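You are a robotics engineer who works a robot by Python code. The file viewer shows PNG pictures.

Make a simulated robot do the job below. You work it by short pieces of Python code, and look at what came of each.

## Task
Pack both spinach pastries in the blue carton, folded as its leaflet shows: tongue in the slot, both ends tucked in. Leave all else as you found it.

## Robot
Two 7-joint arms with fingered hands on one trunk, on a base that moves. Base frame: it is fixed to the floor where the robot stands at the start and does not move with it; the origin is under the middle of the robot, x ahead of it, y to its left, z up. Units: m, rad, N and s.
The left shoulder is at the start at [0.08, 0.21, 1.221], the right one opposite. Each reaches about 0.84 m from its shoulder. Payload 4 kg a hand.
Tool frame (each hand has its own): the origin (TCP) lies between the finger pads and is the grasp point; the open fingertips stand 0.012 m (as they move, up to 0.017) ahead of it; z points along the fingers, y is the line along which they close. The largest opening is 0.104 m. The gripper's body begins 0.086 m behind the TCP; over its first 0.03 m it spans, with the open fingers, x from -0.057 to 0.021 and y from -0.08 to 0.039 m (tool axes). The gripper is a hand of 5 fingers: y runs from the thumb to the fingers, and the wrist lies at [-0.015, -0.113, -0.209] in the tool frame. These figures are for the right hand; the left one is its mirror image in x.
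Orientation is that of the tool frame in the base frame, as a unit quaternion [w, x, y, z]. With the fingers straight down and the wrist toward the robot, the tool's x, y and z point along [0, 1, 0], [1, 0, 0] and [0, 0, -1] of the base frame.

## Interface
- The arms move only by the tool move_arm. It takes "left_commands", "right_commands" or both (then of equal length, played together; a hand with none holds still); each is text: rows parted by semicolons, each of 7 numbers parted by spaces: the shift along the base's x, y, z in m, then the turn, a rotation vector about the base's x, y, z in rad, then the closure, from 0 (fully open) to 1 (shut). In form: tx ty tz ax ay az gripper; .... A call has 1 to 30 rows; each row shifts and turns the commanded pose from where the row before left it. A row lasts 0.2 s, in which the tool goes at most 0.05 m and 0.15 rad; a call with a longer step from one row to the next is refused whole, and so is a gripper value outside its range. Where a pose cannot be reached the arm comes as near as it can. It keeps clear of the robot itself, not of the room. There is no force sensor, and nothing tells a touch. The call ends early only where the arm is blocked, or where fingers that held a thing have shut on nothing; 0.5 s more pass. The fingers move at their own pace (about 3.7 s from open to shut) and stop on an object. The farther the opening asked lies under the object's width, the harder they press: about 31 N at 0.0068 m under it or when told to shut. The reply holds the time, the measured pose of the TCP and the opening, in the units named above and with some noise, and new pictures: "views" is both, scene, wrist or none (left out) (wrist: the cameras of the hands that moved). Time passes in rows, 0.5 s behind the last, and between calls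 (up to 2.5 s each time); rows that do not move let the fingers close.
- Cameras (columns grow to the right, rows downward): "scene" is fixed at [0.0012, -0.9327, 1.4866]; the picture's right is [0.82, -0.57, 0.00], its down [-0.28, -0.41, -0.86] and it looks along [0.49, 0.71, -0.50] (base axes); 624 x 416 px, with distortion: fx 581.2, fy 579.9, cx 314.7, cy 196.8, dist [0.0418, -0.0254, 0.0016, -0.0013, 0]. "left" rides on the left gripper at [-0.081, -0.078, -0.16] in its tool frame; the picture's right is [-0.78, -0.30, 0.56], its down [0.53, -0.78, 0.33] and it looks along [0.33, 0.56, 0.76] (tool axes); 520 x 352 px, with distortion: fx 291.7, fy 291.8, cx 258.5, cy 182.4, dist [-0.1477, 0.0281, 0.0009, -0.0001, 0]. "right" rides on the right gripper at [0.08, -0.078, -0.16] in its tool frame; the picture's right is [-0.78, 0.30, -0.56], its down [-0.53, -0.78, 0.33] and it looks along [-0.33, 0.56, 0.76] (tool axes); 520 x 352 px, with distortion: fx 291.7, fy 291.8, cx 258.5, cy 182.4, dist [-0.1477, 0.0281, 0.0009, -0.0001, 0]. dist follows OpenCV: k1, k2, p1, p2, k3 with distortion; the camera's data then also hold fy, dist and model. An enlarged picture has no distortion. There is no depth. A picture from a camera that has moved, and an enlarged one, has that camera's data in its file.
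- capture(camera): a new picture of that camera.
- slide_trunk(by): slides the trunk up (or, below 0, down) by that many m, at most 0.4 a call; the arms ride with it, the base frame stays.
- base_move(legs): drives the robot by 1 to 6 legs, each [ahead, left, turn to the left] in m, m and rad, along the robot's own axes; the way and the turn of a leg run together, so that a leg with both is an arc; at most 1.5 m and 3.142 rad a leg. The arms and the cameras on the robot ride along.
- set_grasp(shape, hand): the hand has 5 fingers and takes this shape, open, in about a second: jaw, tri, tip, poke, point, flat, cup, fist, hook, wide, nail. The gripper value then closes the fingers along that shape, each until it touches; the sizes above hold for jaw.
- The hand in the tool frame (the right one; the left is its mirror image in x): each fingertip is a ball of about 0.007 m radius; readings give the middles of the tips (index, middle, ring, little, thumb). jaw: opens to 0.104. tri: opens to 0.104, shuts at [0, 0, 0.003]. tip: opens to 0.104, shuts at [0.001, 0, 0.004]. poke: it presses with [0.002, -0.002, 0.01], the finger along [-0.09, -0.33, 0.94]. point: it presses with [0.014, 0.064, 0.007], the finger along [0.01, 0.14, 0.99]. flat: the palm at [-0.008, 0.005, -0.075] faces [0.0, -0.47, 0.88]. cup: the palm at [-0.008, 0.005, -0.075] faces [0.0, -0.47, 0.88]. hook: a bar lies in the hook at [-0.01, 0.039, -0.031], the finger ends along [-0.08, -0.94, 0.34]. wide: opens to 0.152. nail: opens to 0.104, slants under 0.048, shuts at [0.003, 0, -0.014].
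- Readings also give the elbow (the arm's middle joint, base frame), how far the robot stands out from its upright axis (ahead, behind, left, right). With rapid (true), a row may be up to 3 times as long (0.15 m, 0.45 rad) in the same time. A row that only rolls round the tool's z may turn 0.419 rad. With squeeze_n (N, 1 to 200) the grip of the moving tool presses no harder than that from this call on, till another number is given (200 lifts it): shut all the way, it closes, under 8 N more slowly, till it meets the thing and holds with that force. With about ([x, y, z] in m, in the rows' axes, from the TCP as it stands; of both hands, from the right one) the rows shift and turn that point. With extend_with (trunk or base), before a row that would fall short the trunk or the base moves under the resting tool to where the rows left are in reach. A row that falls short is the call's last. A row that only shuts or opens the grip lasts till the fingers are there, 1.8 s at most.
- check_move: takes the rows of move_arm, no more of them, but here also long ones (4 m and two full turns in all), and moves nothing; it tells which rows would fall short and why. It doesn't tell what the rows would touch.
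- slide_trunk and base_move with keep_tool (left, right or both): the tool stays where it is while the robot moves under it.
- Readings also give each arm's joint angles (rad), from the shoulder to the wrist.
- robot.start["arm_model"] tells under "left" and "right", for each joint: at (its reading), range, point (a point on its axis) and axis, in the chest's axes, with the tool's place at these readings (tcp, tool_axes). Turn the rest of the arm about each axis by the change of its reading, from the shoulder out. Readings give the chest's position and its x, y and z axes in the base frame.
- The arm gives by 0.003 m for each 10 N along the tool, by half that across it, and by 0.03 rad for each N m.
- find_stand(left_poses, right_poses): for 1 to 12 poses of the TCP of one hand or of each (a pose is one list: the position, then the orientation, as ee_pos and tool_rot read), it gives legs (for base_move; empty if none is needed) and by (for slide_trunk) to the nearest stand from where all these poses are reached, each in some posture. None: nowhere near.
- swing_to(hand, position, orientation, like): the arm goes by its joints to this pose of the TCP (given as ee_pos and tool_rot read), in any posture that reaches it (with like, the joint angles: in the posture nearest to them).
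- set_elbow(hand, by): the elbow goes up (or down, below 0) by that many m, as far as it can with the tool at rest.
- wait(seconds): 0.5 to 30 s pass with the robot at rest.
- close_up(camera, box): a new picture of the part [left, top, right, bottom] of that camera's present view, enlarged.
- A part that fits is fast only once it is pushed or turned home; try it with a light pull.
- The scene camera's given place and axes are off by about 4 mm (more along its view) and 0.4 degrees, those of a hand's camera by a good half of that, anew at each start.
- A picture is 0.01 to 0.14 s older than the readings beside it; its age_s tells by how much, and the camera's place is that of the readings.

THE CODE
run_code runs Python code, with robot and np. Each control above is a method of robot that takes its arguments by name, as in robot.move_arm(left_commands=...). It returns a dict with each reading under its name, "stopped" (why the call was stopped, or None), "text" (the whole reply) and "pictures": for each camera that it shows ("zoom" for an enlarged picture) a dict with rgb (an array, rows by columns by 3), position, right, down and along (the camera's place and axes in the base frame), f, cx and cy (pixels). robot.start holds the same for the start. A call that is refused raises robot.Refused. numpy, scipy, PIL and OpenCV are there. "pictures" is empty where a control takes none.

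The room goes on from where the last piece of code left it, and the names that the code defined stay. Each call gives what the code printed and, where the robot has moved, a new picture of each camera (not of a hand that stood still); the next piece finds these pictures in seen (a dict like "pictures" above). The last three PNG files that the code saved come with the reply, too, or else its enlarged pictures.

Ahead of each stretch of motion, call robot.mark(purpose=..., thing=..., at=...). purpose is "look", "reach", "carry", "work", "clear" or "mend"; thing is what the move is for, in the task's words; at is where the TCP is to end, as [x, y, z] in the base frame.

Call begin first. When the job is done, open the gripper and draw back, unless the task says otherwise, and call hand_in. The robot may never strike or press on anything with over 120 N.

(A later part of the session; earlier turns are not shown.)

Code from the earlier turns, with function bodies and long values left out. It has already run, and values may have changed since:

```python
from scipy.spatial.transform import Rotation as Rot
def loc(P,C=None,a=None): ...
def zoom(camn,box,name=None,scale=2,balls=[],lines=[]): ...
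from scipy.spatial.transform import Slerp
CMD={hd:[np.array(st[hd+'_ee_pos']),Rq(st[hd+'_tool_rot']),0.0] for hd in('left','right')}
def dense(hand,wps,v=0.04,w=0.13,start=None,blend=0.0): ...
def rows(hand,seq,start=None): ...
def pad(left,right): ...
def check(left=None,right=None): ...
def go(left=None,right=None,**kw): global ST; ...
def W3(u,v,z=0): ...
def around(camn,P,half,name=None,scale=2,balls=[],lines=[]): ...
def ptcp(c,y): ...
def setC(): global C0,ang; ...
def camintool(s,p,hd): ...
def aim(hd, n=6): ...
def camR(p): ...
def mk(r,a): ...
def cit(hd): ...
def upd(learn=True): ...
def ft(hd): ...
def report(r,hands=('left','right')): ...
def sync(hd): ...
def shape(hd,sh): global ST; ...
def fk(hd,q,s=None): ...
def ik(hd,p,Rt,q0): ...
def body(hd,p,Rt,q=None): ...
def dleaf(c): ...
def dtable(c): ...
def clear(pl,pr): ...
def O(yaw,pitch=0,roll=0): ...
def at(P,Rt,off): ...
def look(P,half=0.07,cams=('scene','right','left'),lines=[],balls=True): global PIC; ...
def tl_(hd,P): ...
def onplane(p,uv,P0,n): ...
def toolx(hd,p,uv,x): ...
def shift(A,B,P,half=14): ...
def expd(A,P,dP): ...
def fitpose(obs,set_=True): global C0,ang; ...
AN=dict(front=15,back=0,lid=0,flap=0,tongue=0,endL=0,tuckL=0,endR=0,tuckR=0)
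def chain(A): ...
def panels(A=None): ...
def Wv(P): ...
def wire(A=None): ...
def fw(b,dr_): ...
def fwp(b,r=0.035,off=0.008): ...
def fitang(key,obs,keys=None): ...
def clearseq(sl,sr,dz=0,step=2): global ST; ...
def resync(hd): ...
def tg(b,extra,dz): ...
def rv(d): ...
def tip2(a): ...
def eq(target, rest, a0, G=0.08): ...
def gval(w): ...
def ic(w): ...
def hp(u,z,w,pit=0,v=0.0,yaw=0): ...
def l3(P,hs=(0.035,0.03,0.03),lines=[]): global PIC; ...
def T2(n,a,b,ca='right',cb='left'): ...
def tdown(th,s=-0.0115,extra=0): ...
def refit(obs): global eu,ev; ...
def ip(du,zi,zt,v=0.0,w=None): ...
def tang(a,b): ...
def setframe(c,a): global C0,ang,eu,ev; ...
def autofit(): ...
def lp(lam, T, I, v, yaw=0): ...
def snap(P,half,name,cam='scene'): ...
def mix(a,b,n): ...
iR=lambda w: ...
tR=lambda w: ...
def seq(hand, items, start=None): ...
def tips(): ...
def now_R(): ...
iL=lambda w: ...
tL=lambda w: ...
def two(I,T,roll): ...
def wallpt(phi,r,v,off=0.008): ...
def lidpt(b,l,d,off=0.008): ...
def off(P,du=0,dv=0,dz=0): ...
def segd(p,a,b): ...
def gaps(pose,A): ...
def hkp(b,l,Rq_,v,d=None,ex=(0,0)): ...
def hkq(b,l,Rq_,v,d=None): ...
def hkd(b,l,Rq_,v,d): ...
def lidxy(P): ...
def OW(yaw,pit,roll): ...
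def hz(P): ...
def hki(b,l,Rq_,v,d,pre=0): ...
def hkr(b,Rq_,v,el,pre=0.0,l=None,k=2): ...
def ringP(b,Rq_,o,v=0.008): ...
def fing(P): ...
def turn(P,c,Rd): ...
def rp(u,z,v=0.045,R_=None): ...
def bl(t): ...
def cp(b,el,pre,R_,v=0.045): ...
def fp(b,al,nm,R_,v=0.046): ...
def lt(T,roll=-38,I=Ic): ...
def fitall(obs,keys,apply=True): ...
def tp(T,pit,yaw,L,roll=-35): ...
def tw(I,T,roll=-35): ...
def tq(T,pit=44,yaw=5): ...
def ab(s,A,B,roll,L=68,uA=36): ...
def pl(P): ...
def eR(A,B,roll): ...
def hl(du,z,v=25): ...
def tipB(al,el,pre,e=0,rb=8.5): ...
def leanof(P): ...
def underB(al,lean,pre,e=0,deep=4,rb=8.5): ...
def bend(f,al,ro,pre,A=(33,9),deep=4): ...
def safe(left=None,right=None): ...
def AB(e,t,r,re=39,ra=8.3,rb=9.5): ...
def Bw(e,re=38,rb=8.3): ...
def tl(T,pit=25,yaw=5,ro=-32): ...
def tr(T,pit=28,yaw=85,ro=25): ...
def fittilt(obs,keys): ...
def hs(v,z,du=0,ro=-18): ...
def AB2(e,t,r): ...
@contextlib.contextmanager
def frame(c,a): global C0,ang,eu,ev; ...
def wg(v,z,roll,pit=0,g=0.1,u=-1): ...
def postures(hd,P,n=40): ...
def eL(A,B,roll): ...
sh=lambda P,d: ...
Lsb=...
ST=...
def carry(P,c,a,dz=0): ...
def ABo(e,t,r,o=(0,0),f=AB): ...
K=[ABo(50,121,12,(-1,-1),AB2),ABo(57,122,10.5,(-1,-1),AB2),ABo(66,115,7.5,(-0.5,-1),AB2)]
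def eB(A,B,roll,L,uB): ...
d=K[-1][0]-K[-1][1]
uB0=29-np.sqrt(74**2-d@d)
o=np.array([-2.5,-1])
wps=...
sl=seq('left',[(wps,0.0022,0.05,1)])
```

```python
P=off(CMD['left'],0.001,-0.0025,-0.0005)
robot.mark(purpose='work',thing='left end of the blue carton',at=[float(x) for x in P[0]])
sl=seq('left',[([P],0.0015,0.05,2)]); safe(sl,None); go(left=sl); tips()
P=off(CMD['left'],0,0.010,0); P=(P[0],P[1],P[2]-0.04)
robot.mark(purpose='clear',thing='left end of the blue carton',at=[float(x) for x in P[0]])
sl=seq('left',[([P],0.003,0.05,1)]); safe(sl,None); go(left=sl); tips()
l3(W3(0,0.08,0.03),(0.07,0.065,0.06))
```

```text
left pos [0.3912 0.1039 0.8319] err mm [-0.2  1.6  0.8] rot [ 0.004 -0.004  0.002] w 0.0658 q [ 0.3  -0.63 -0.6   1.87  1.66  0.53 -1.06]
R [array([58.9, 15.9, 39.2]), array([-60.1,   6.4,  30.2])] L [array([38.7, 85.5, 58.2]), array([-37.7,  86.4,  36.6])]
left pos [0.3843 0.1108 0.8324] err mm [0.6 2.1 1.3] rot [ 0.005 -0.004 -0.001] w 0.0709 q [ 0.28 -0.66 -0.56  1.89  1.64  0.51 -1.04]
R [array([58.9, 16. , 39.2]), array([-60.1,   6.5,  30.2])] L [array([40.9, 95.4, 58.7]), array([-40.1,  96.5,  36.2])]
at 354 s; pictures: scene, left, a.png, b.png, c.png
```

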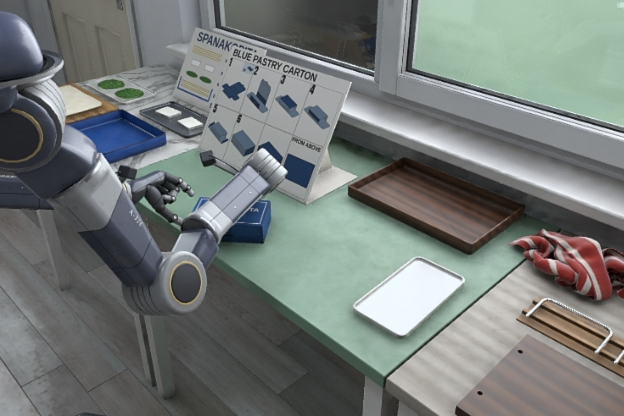

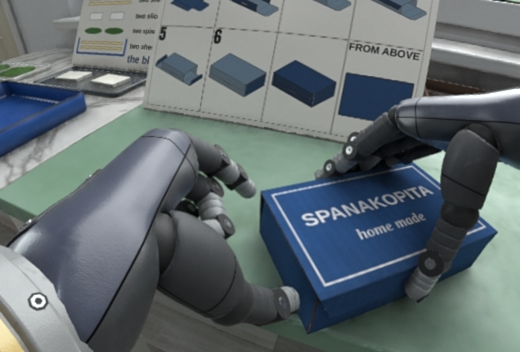

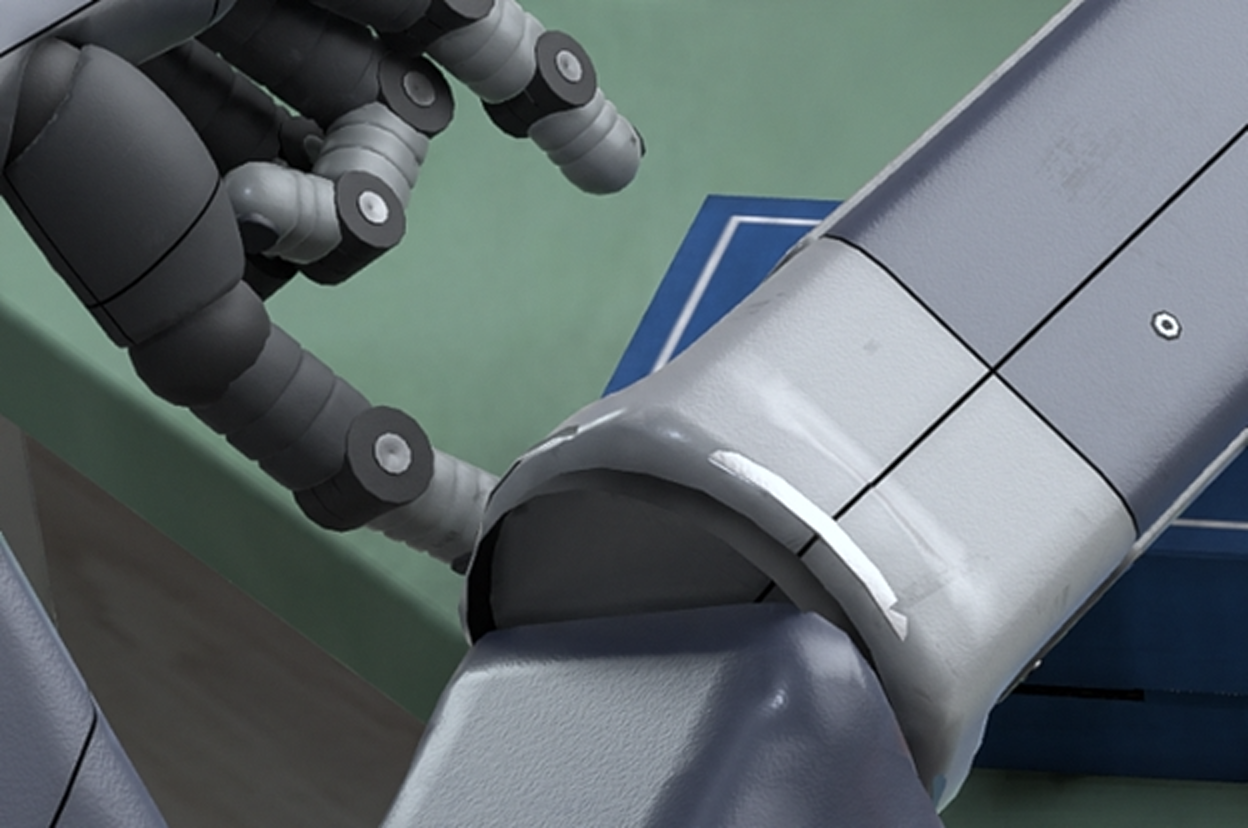

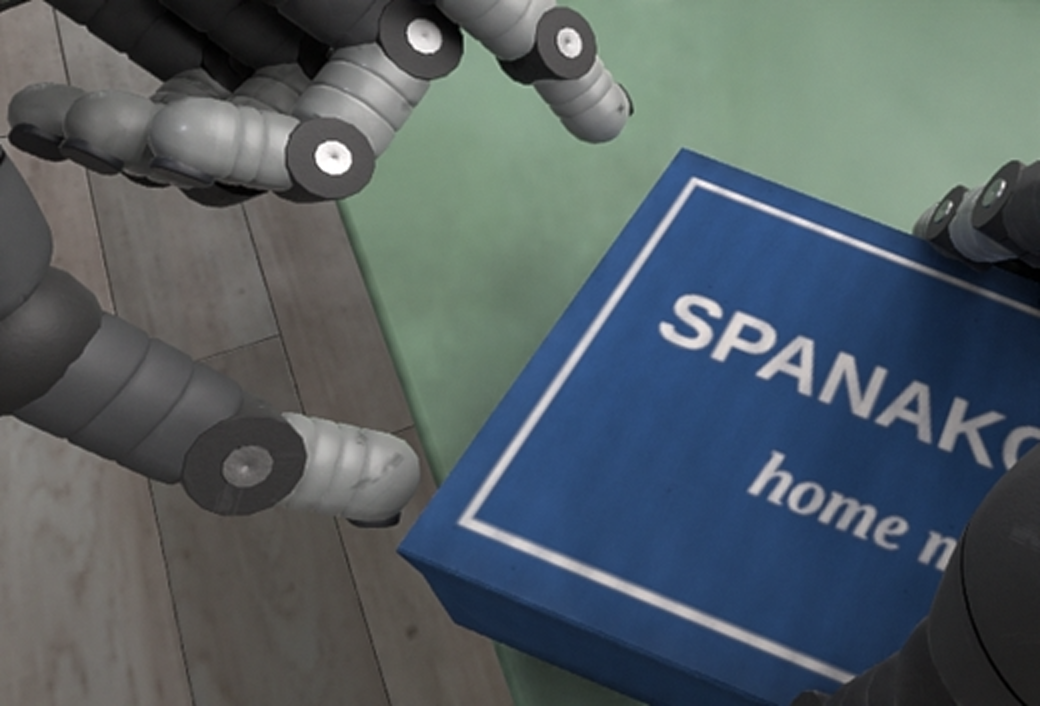

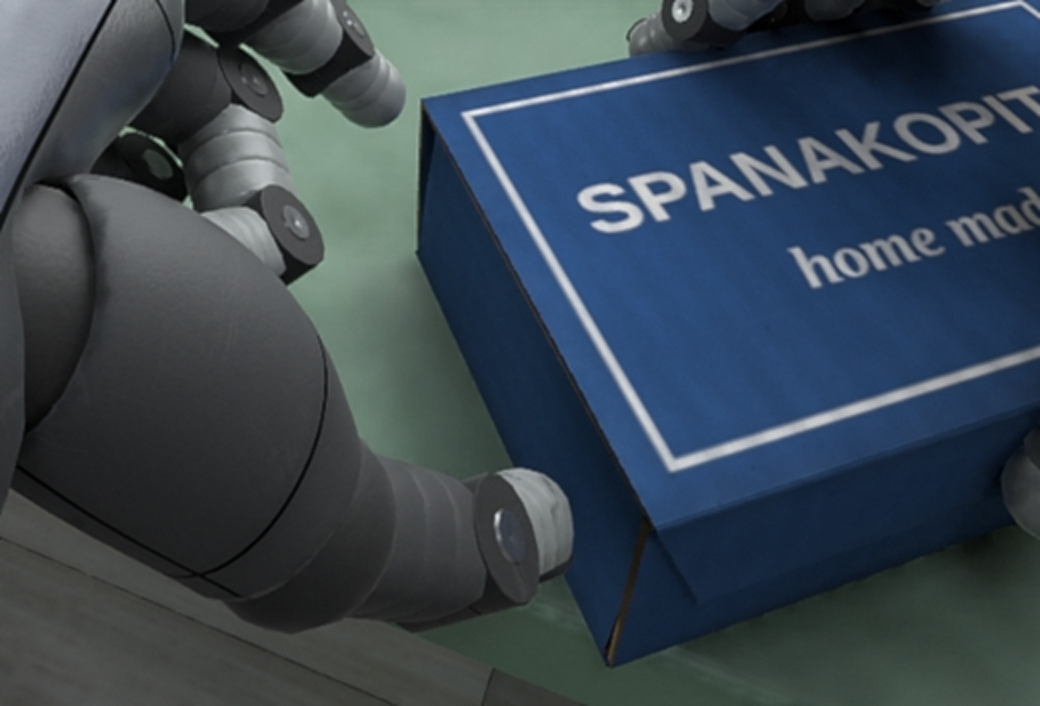

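```python
AN.update(endL=92,tuckL=88)
CF=(0.505,-0.02); AF=12
sr=dense('right',[carry(CMD['right'],(0.465,0.04),46,0.0025),carry(CMD['right'],(0.50,-0.013),16,0.0025),carry(CMD['right'],CF,AF,0.0012)],v=0.012,w=0.09,blend=1)
LP=(np.array([0.34,0.21,0.89]),Slerp([0,1],Rot.concatenate([CMD['left'][1],Lsb[1]]))(0.35),0.0)
l0=off(CMD['left'],0,0.025,0.01); 
sl=dense('left',[(l0[0],l0[1],0.25),LP],v=0.018,w=0.1,blend=1)
check(sl,sr); clearseq(sl,sr,step=2); safe(sl,sr)
robot.mark(purpose='carry',thing='blue carton',at=[float(x) for x in sr[-1][0]])
go(left=sl,right=sr); setframe(np.array(CF),np.radians(AF))
l3(W3(0,0,0.02),(0.1,0.09,0.09))
```

```text
8 rows: every row is in reach
left fingertips at the last pose, as now bent (base frame): [[0.375, 0.231, 0.899], [0.308, 0.235, 0.916], [0.297, 0.248, 0.911], [0.29, 0.259, 0.906], [0.309, 0.185, 0.875]]
right fingertips at the last pose, as now bent (base frame): [[0.559, 0.008, 0.818], [0.56, -0.007, 0.808], [0.563, -0.022, 0.804], [0.573, -0.045, 0.818], [0.445, -0.026, 0.81]]
 0 | [ 0.3 -0.7 -0.5  1.9  1.7  0.5 -1.1] e0.000 leaf 0.302 tab 0.085 | [ 0.3  0.5 -0.9  1.3  1.  -1.1 -0.3] e0.000 leaf 0.143 tab 0.074 | btw 0.098 0 0
 2 | [ 0.2 -0.8 -0.4  2.   1.8  0.4 -1.2] e0.000 leaf 0.314 tab 0.100 | [ 0.4  0.4 -0.8  1.4  0.9 -1.1 -0.2] e0.000 leaf 0.147 tab 0.075 | btw 0.132 0 0
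 4 | [-0.1 -0.8 -0.1  2.1  2.1  0.3 -1.3] e0.000 leaf 0.317 tab 0.113 | [ 0.4  0.4 -0.8  1.4  0.7 -1.  -0.1] e0.000 leaf 0.156 tab 0.075 | btw 0.172 0 0
 6 | [-0.4 -0.9  0.2  2.2  2.3  0.3 -1.3] e0.000 leaf 0.320 tab 0.126 | [ 0.4  0.3 -0.8  1.5  0.6 -1.   0.1] e0.000 leaf 0.164 tab 0.075 | btw 0.214 0 0
 7 | [-0.5 -1.   0.3  2.2  2.3  0.2 -1.2] e0.000 leaf 0.322 tab 0.133 | [ 0.4  0.3 -0.8  1.5  0.5 -1.   0.2] e0.000 leaf 0.166 tab 0.074 | btw 0.236 0 0
left pos [0.3395 0.2096 0.8909] err mm [-0.5 -0.4  0.9] rot [-0.001 -0.002  0.002] w 0.0916 q [-0.43 -0.95  0.27  2.2   2.38  0.2  -1.3 ]
right pos [ 0.5033 -0.0123  0.8159] err mm [1.1 0.4 1.7] rot [ 0.003 -0.007  0.002] w 0.0969 q [ 0.43  0.27 -0.77  1.52  0.54 -0.96  0.17]
moved (u,v) mm [-22.6 -78.4] turn -38.04
[ 0.505  -0.02    0.7825] 12.0
at 361 s; pictures: scene, right, left, a.png, b.png, c.png
```

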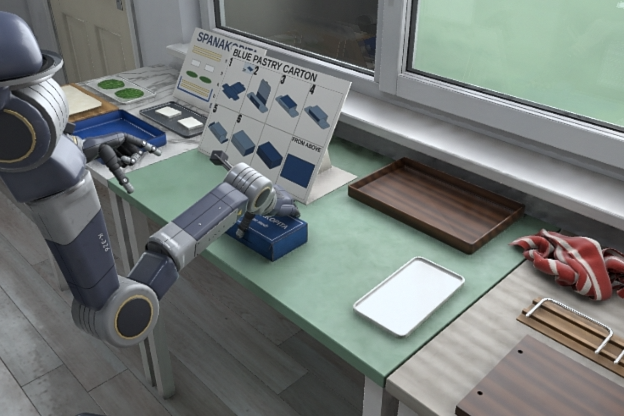

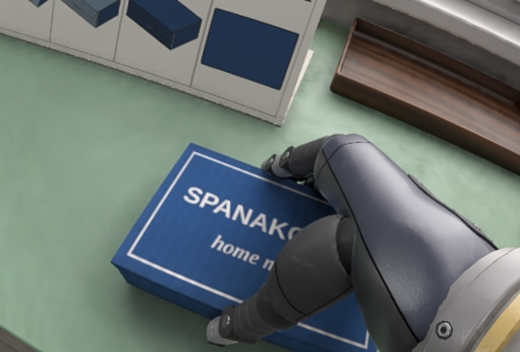

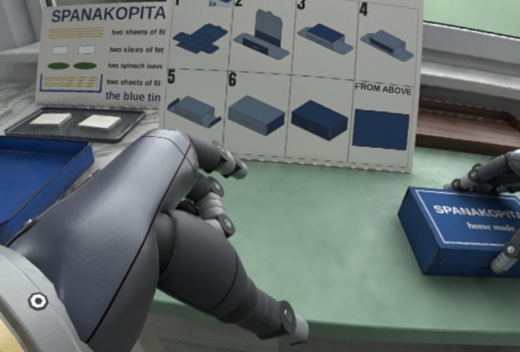

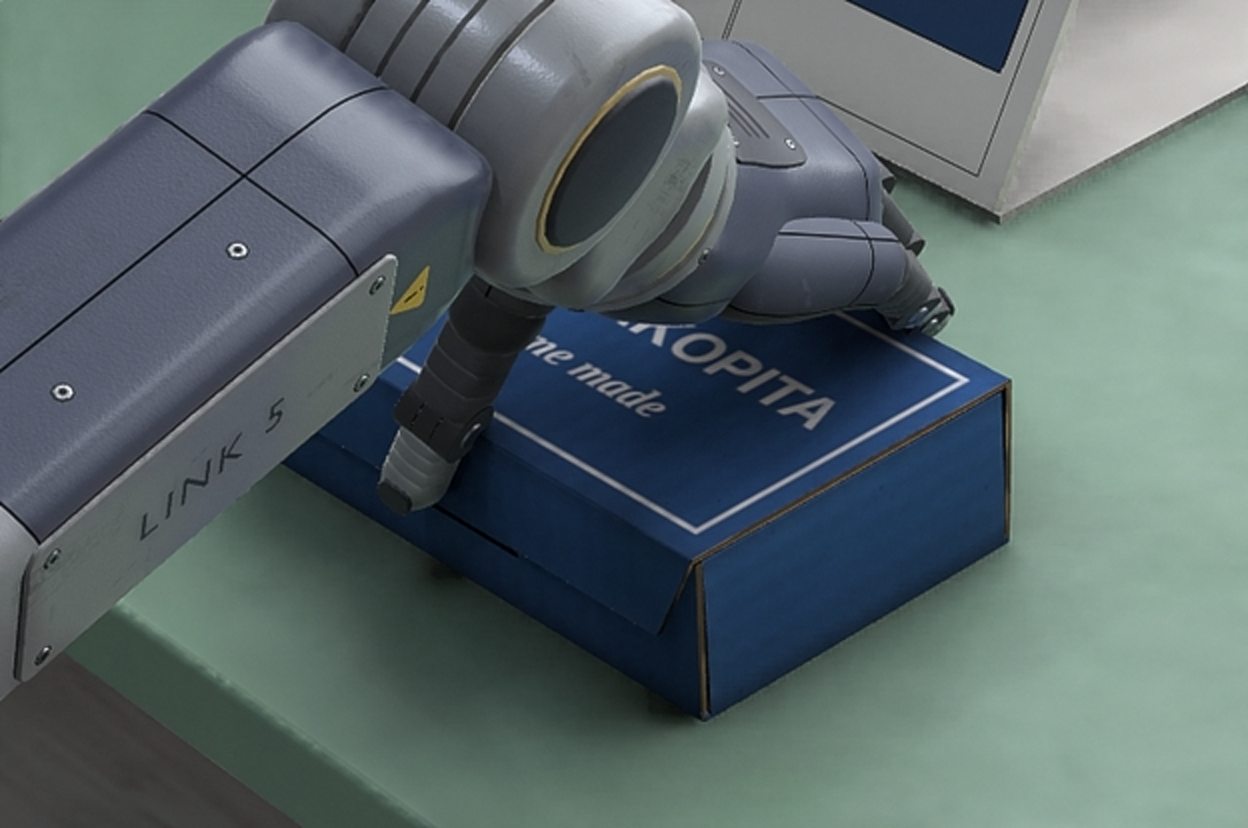

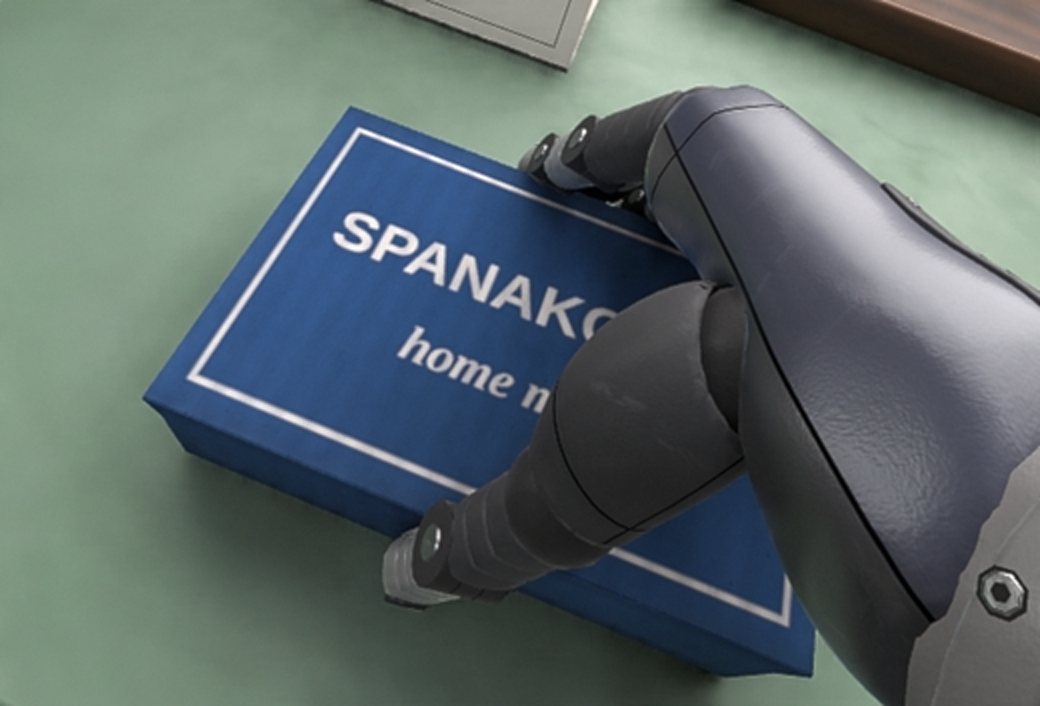

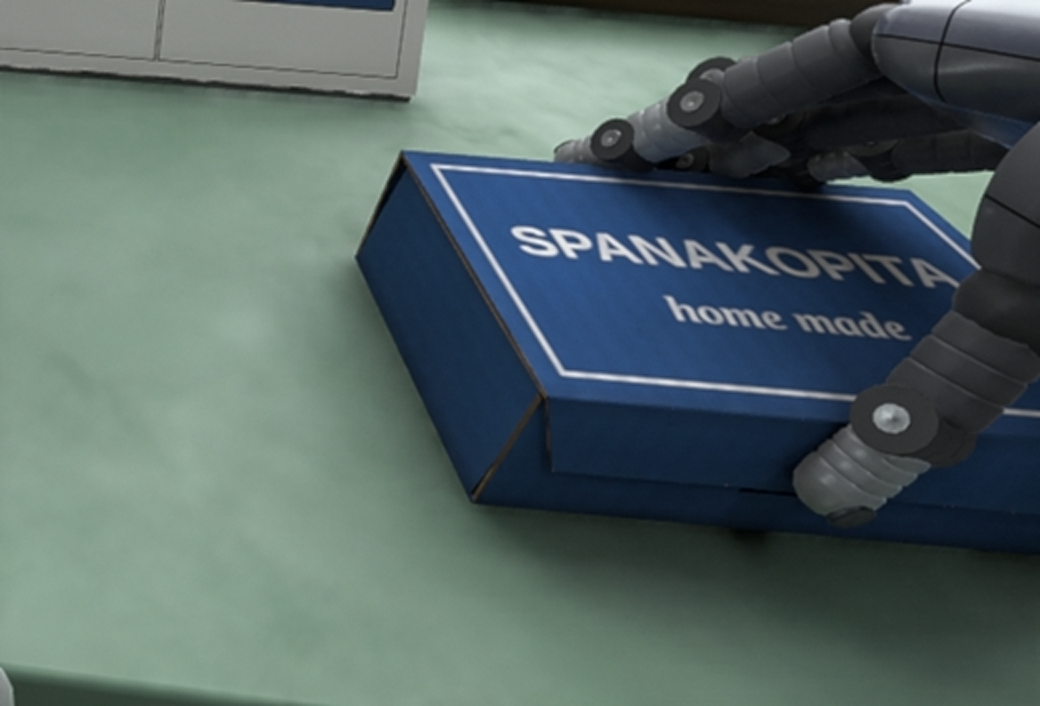

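```python
P=(CMD['right'][0],CMD['right'][1],0.08)
up=off(P,0,-0.015,0.055); end=(np.array([0.42,-0.16,0.95]),P[1],0.0)
sr=[P]+dense('right',[(up[0],up[1],0.03),end],v=0.02,w=0.1,start=P,blend=1); safe(None,sr)
robot.mark(purpose='clear',thing='blue carton',at=[float(x) for x in end[0]])
go(right=sr[:1]); print([(loc(p)*1000).round().tolist() for p in ft('right')])
assert ST['right_grip_width']>0.125
go(right=sr[1:])
l3(W3(0,0,0.02),(0.08,0.09,0.08))
```

```text
right pos [ 0.503  -0.0127  0.8149] err mm [ 0.8 -0.   0.7] rot [0.003 0.006 0.001] w 0.1415 q [ 0.42  0.28 -0.77  1.52  0.53 -0.97  0.18]
[[77.0, 11.0, 48.0], [77.0, -4.0, 38.0], [77.0, -19.0, 34.0], [75.0, -44.0, 45.0], [-78.0, 0.0, 38.0]]
right pos [ 0.4187 -0.1604  0.9509] err mm [-1.3 -0.4  0.9] rot [0.002 0.005 0.   ] w 0.1514 q [ 0.83  0.22 -0.56  2.06  0.78 -1.65 -0.03]
at 372 s; pictures: scene, right, a.png, b.png, c.png
```

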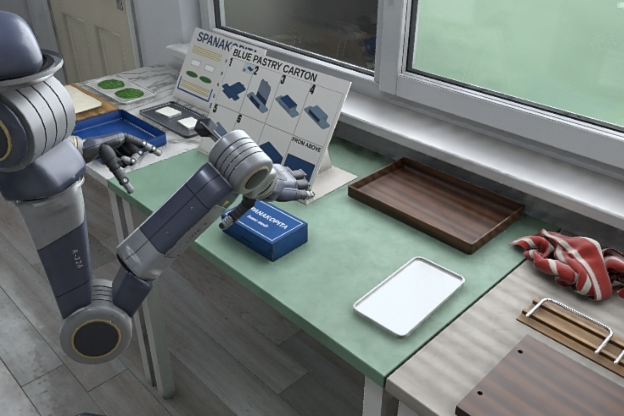

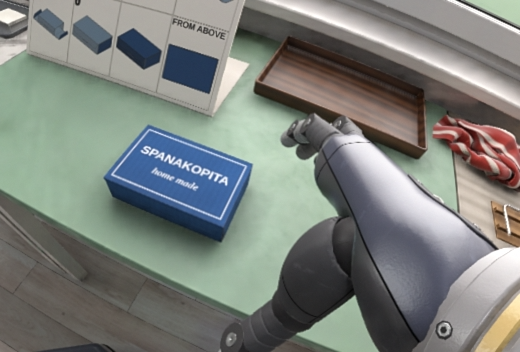

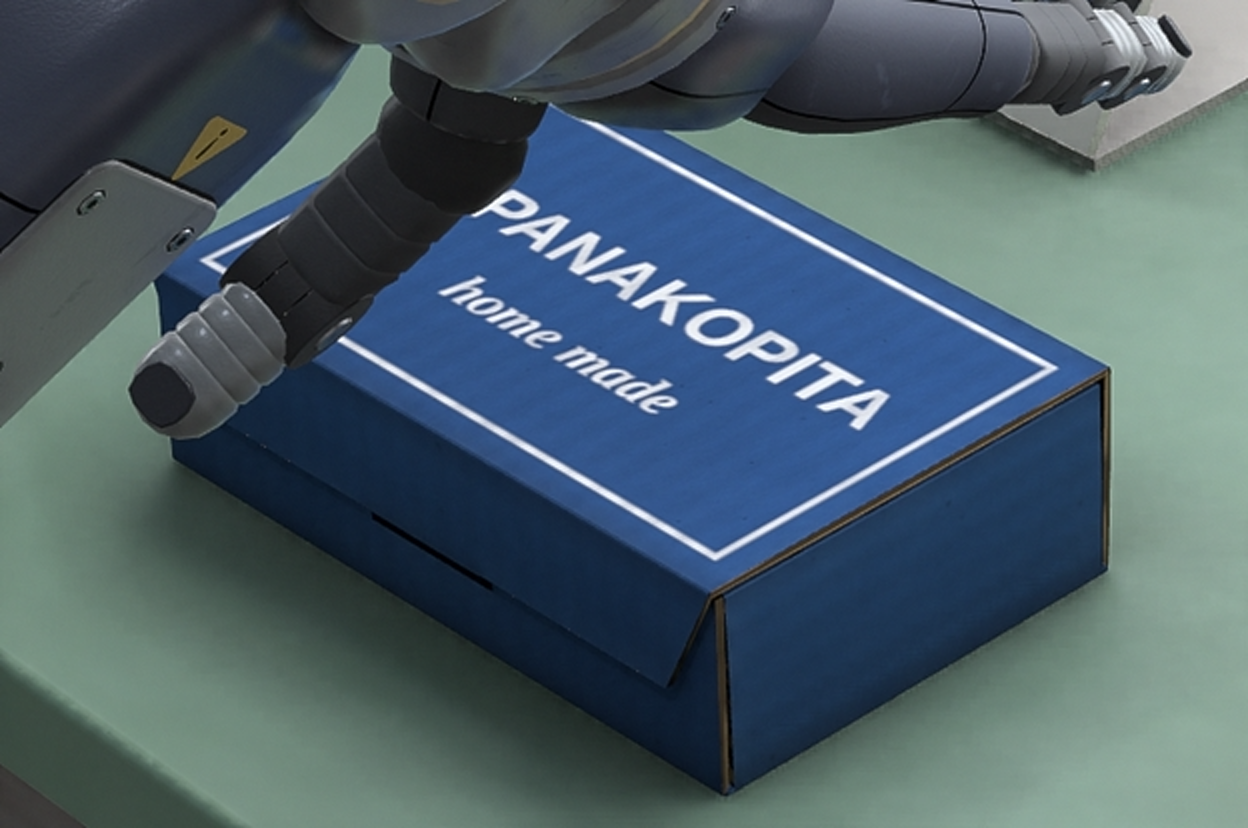

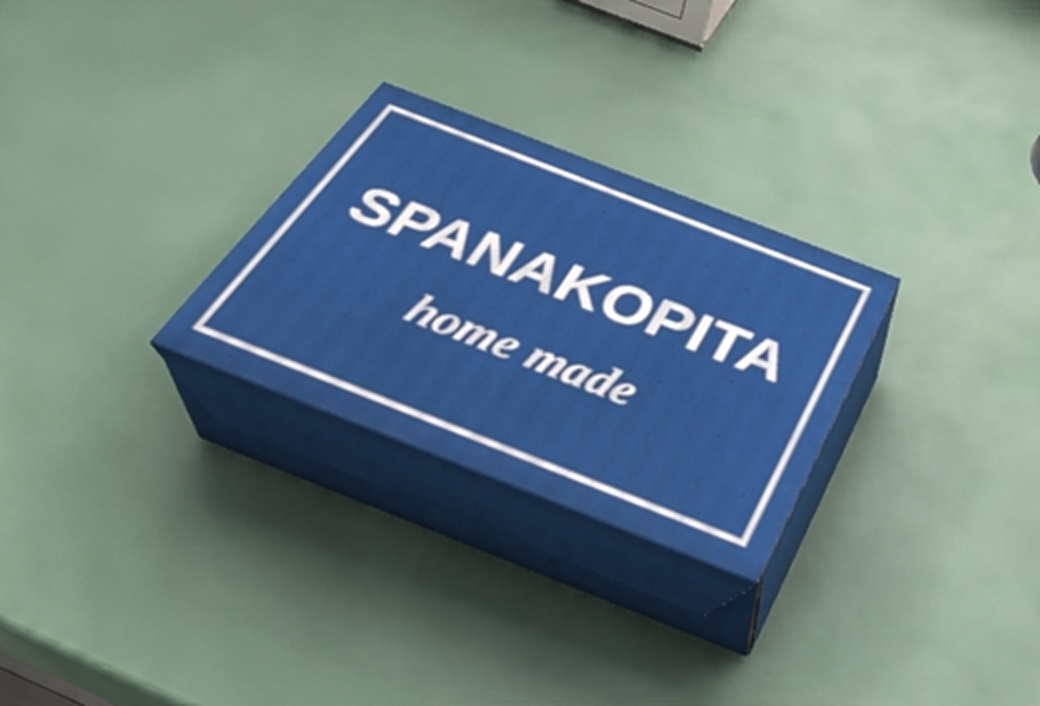

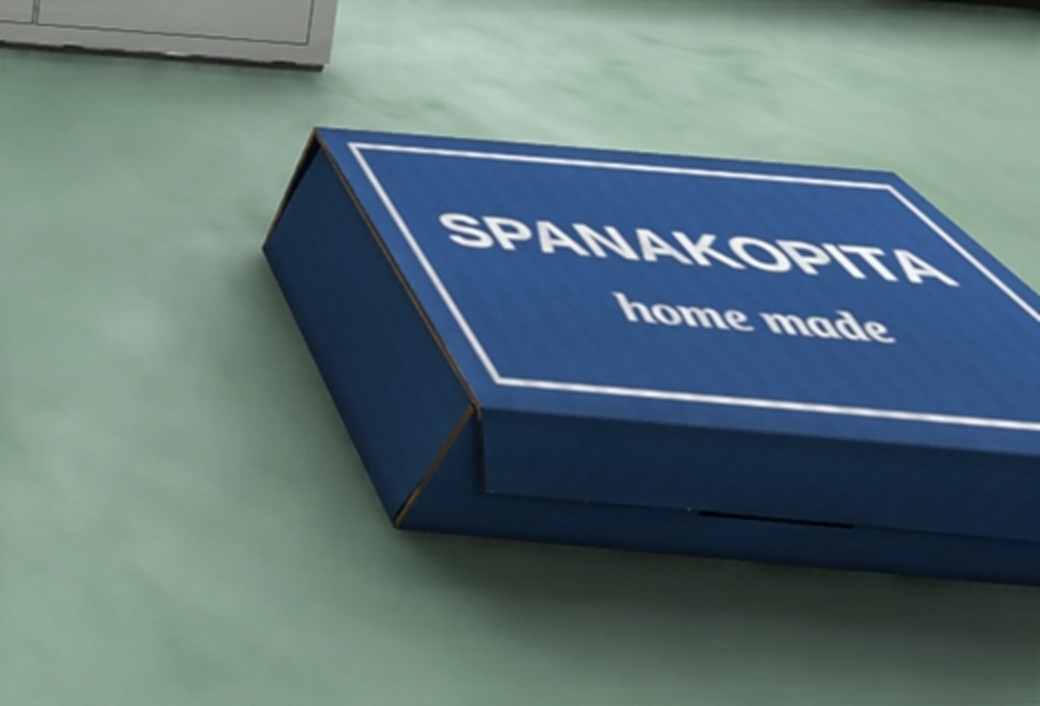

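```python
r=robot.wait(seconds=3)
from PIL import Image
a=robot.start['pictures']['scene']['rgb']; b=robot.capture(camera='scene')['pictures']['scene']['rgb']
Image.fromarray(np.hstack([a,b]).astype(np.uint8)).resize((1872,624)).save('a.png')
zoom('left',[150,0,430,186],'b.png')
p1=around('scene',W3(0,0,0.02),0.08); p2=around('left',W3(0,0.02,0.02),0.08)
ims=[Image.fromarray(p['rgb'].astype(np.uint8)).resize((780,520)) for p in(p1,p2)]
Image.fromarray(np.hstack([np.array(i) for i in ims])).save('c.png')
```

```text
at 380 s; pictures: scene, a.png, b.png, c.png
```

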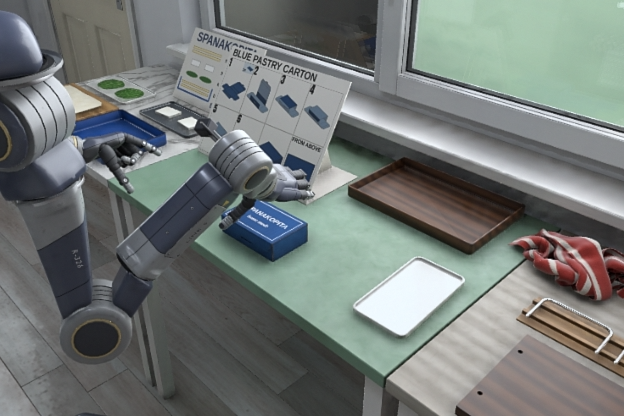

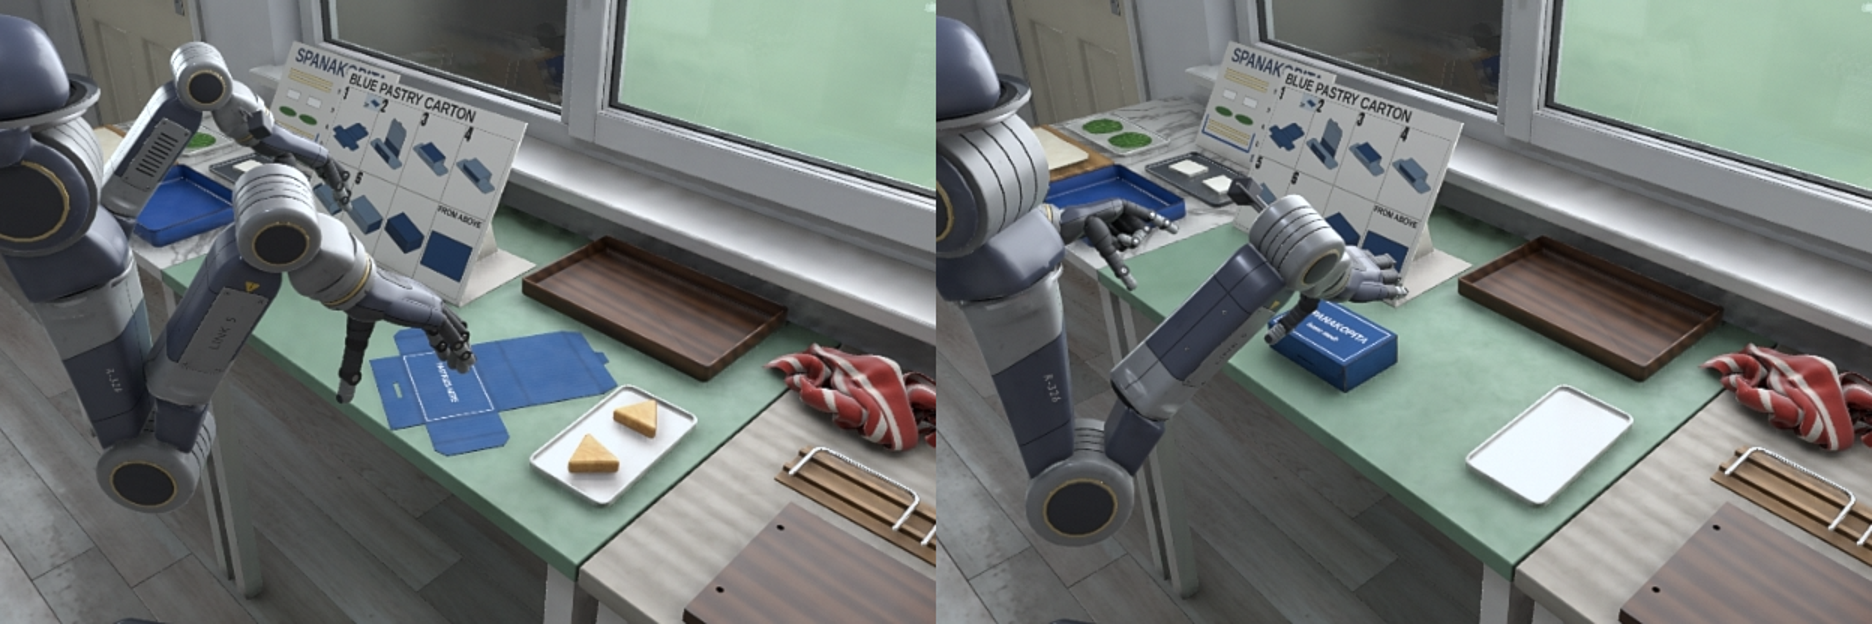

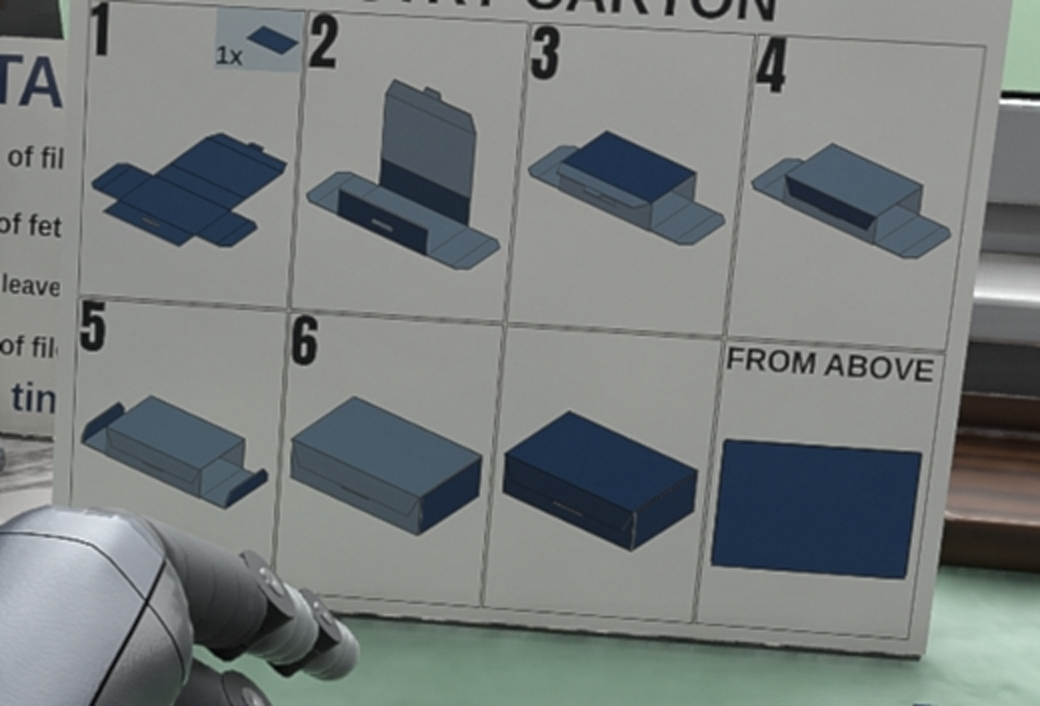

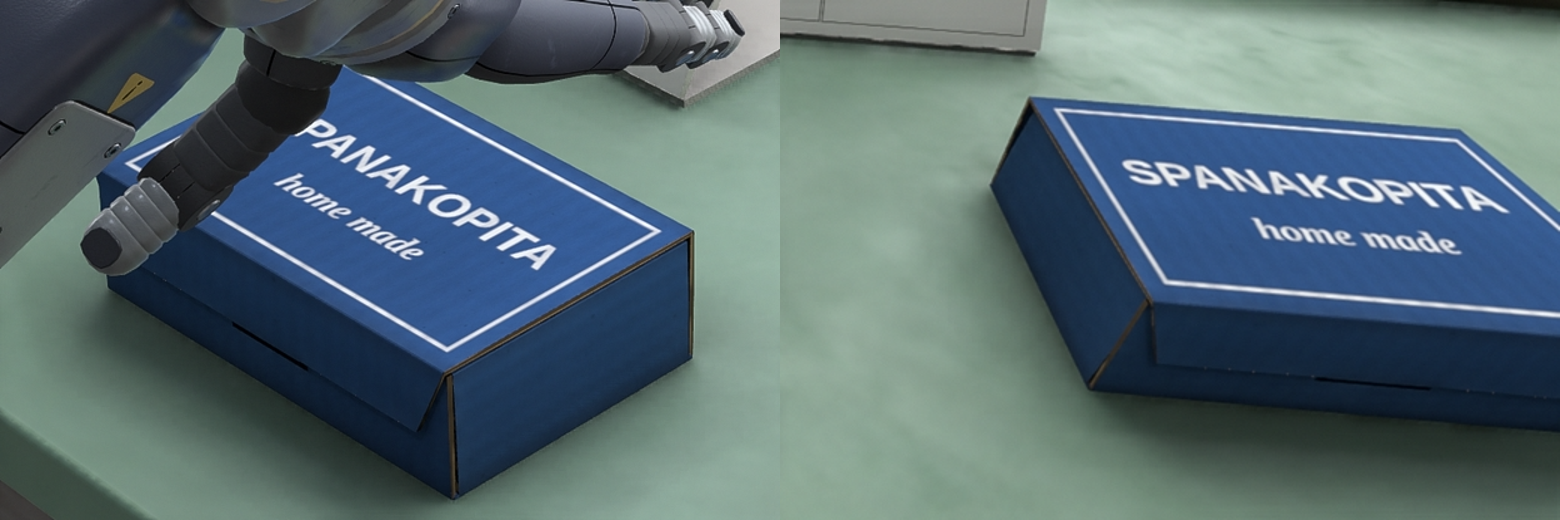

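Request:
hand_in()

```text
Handed in.
```

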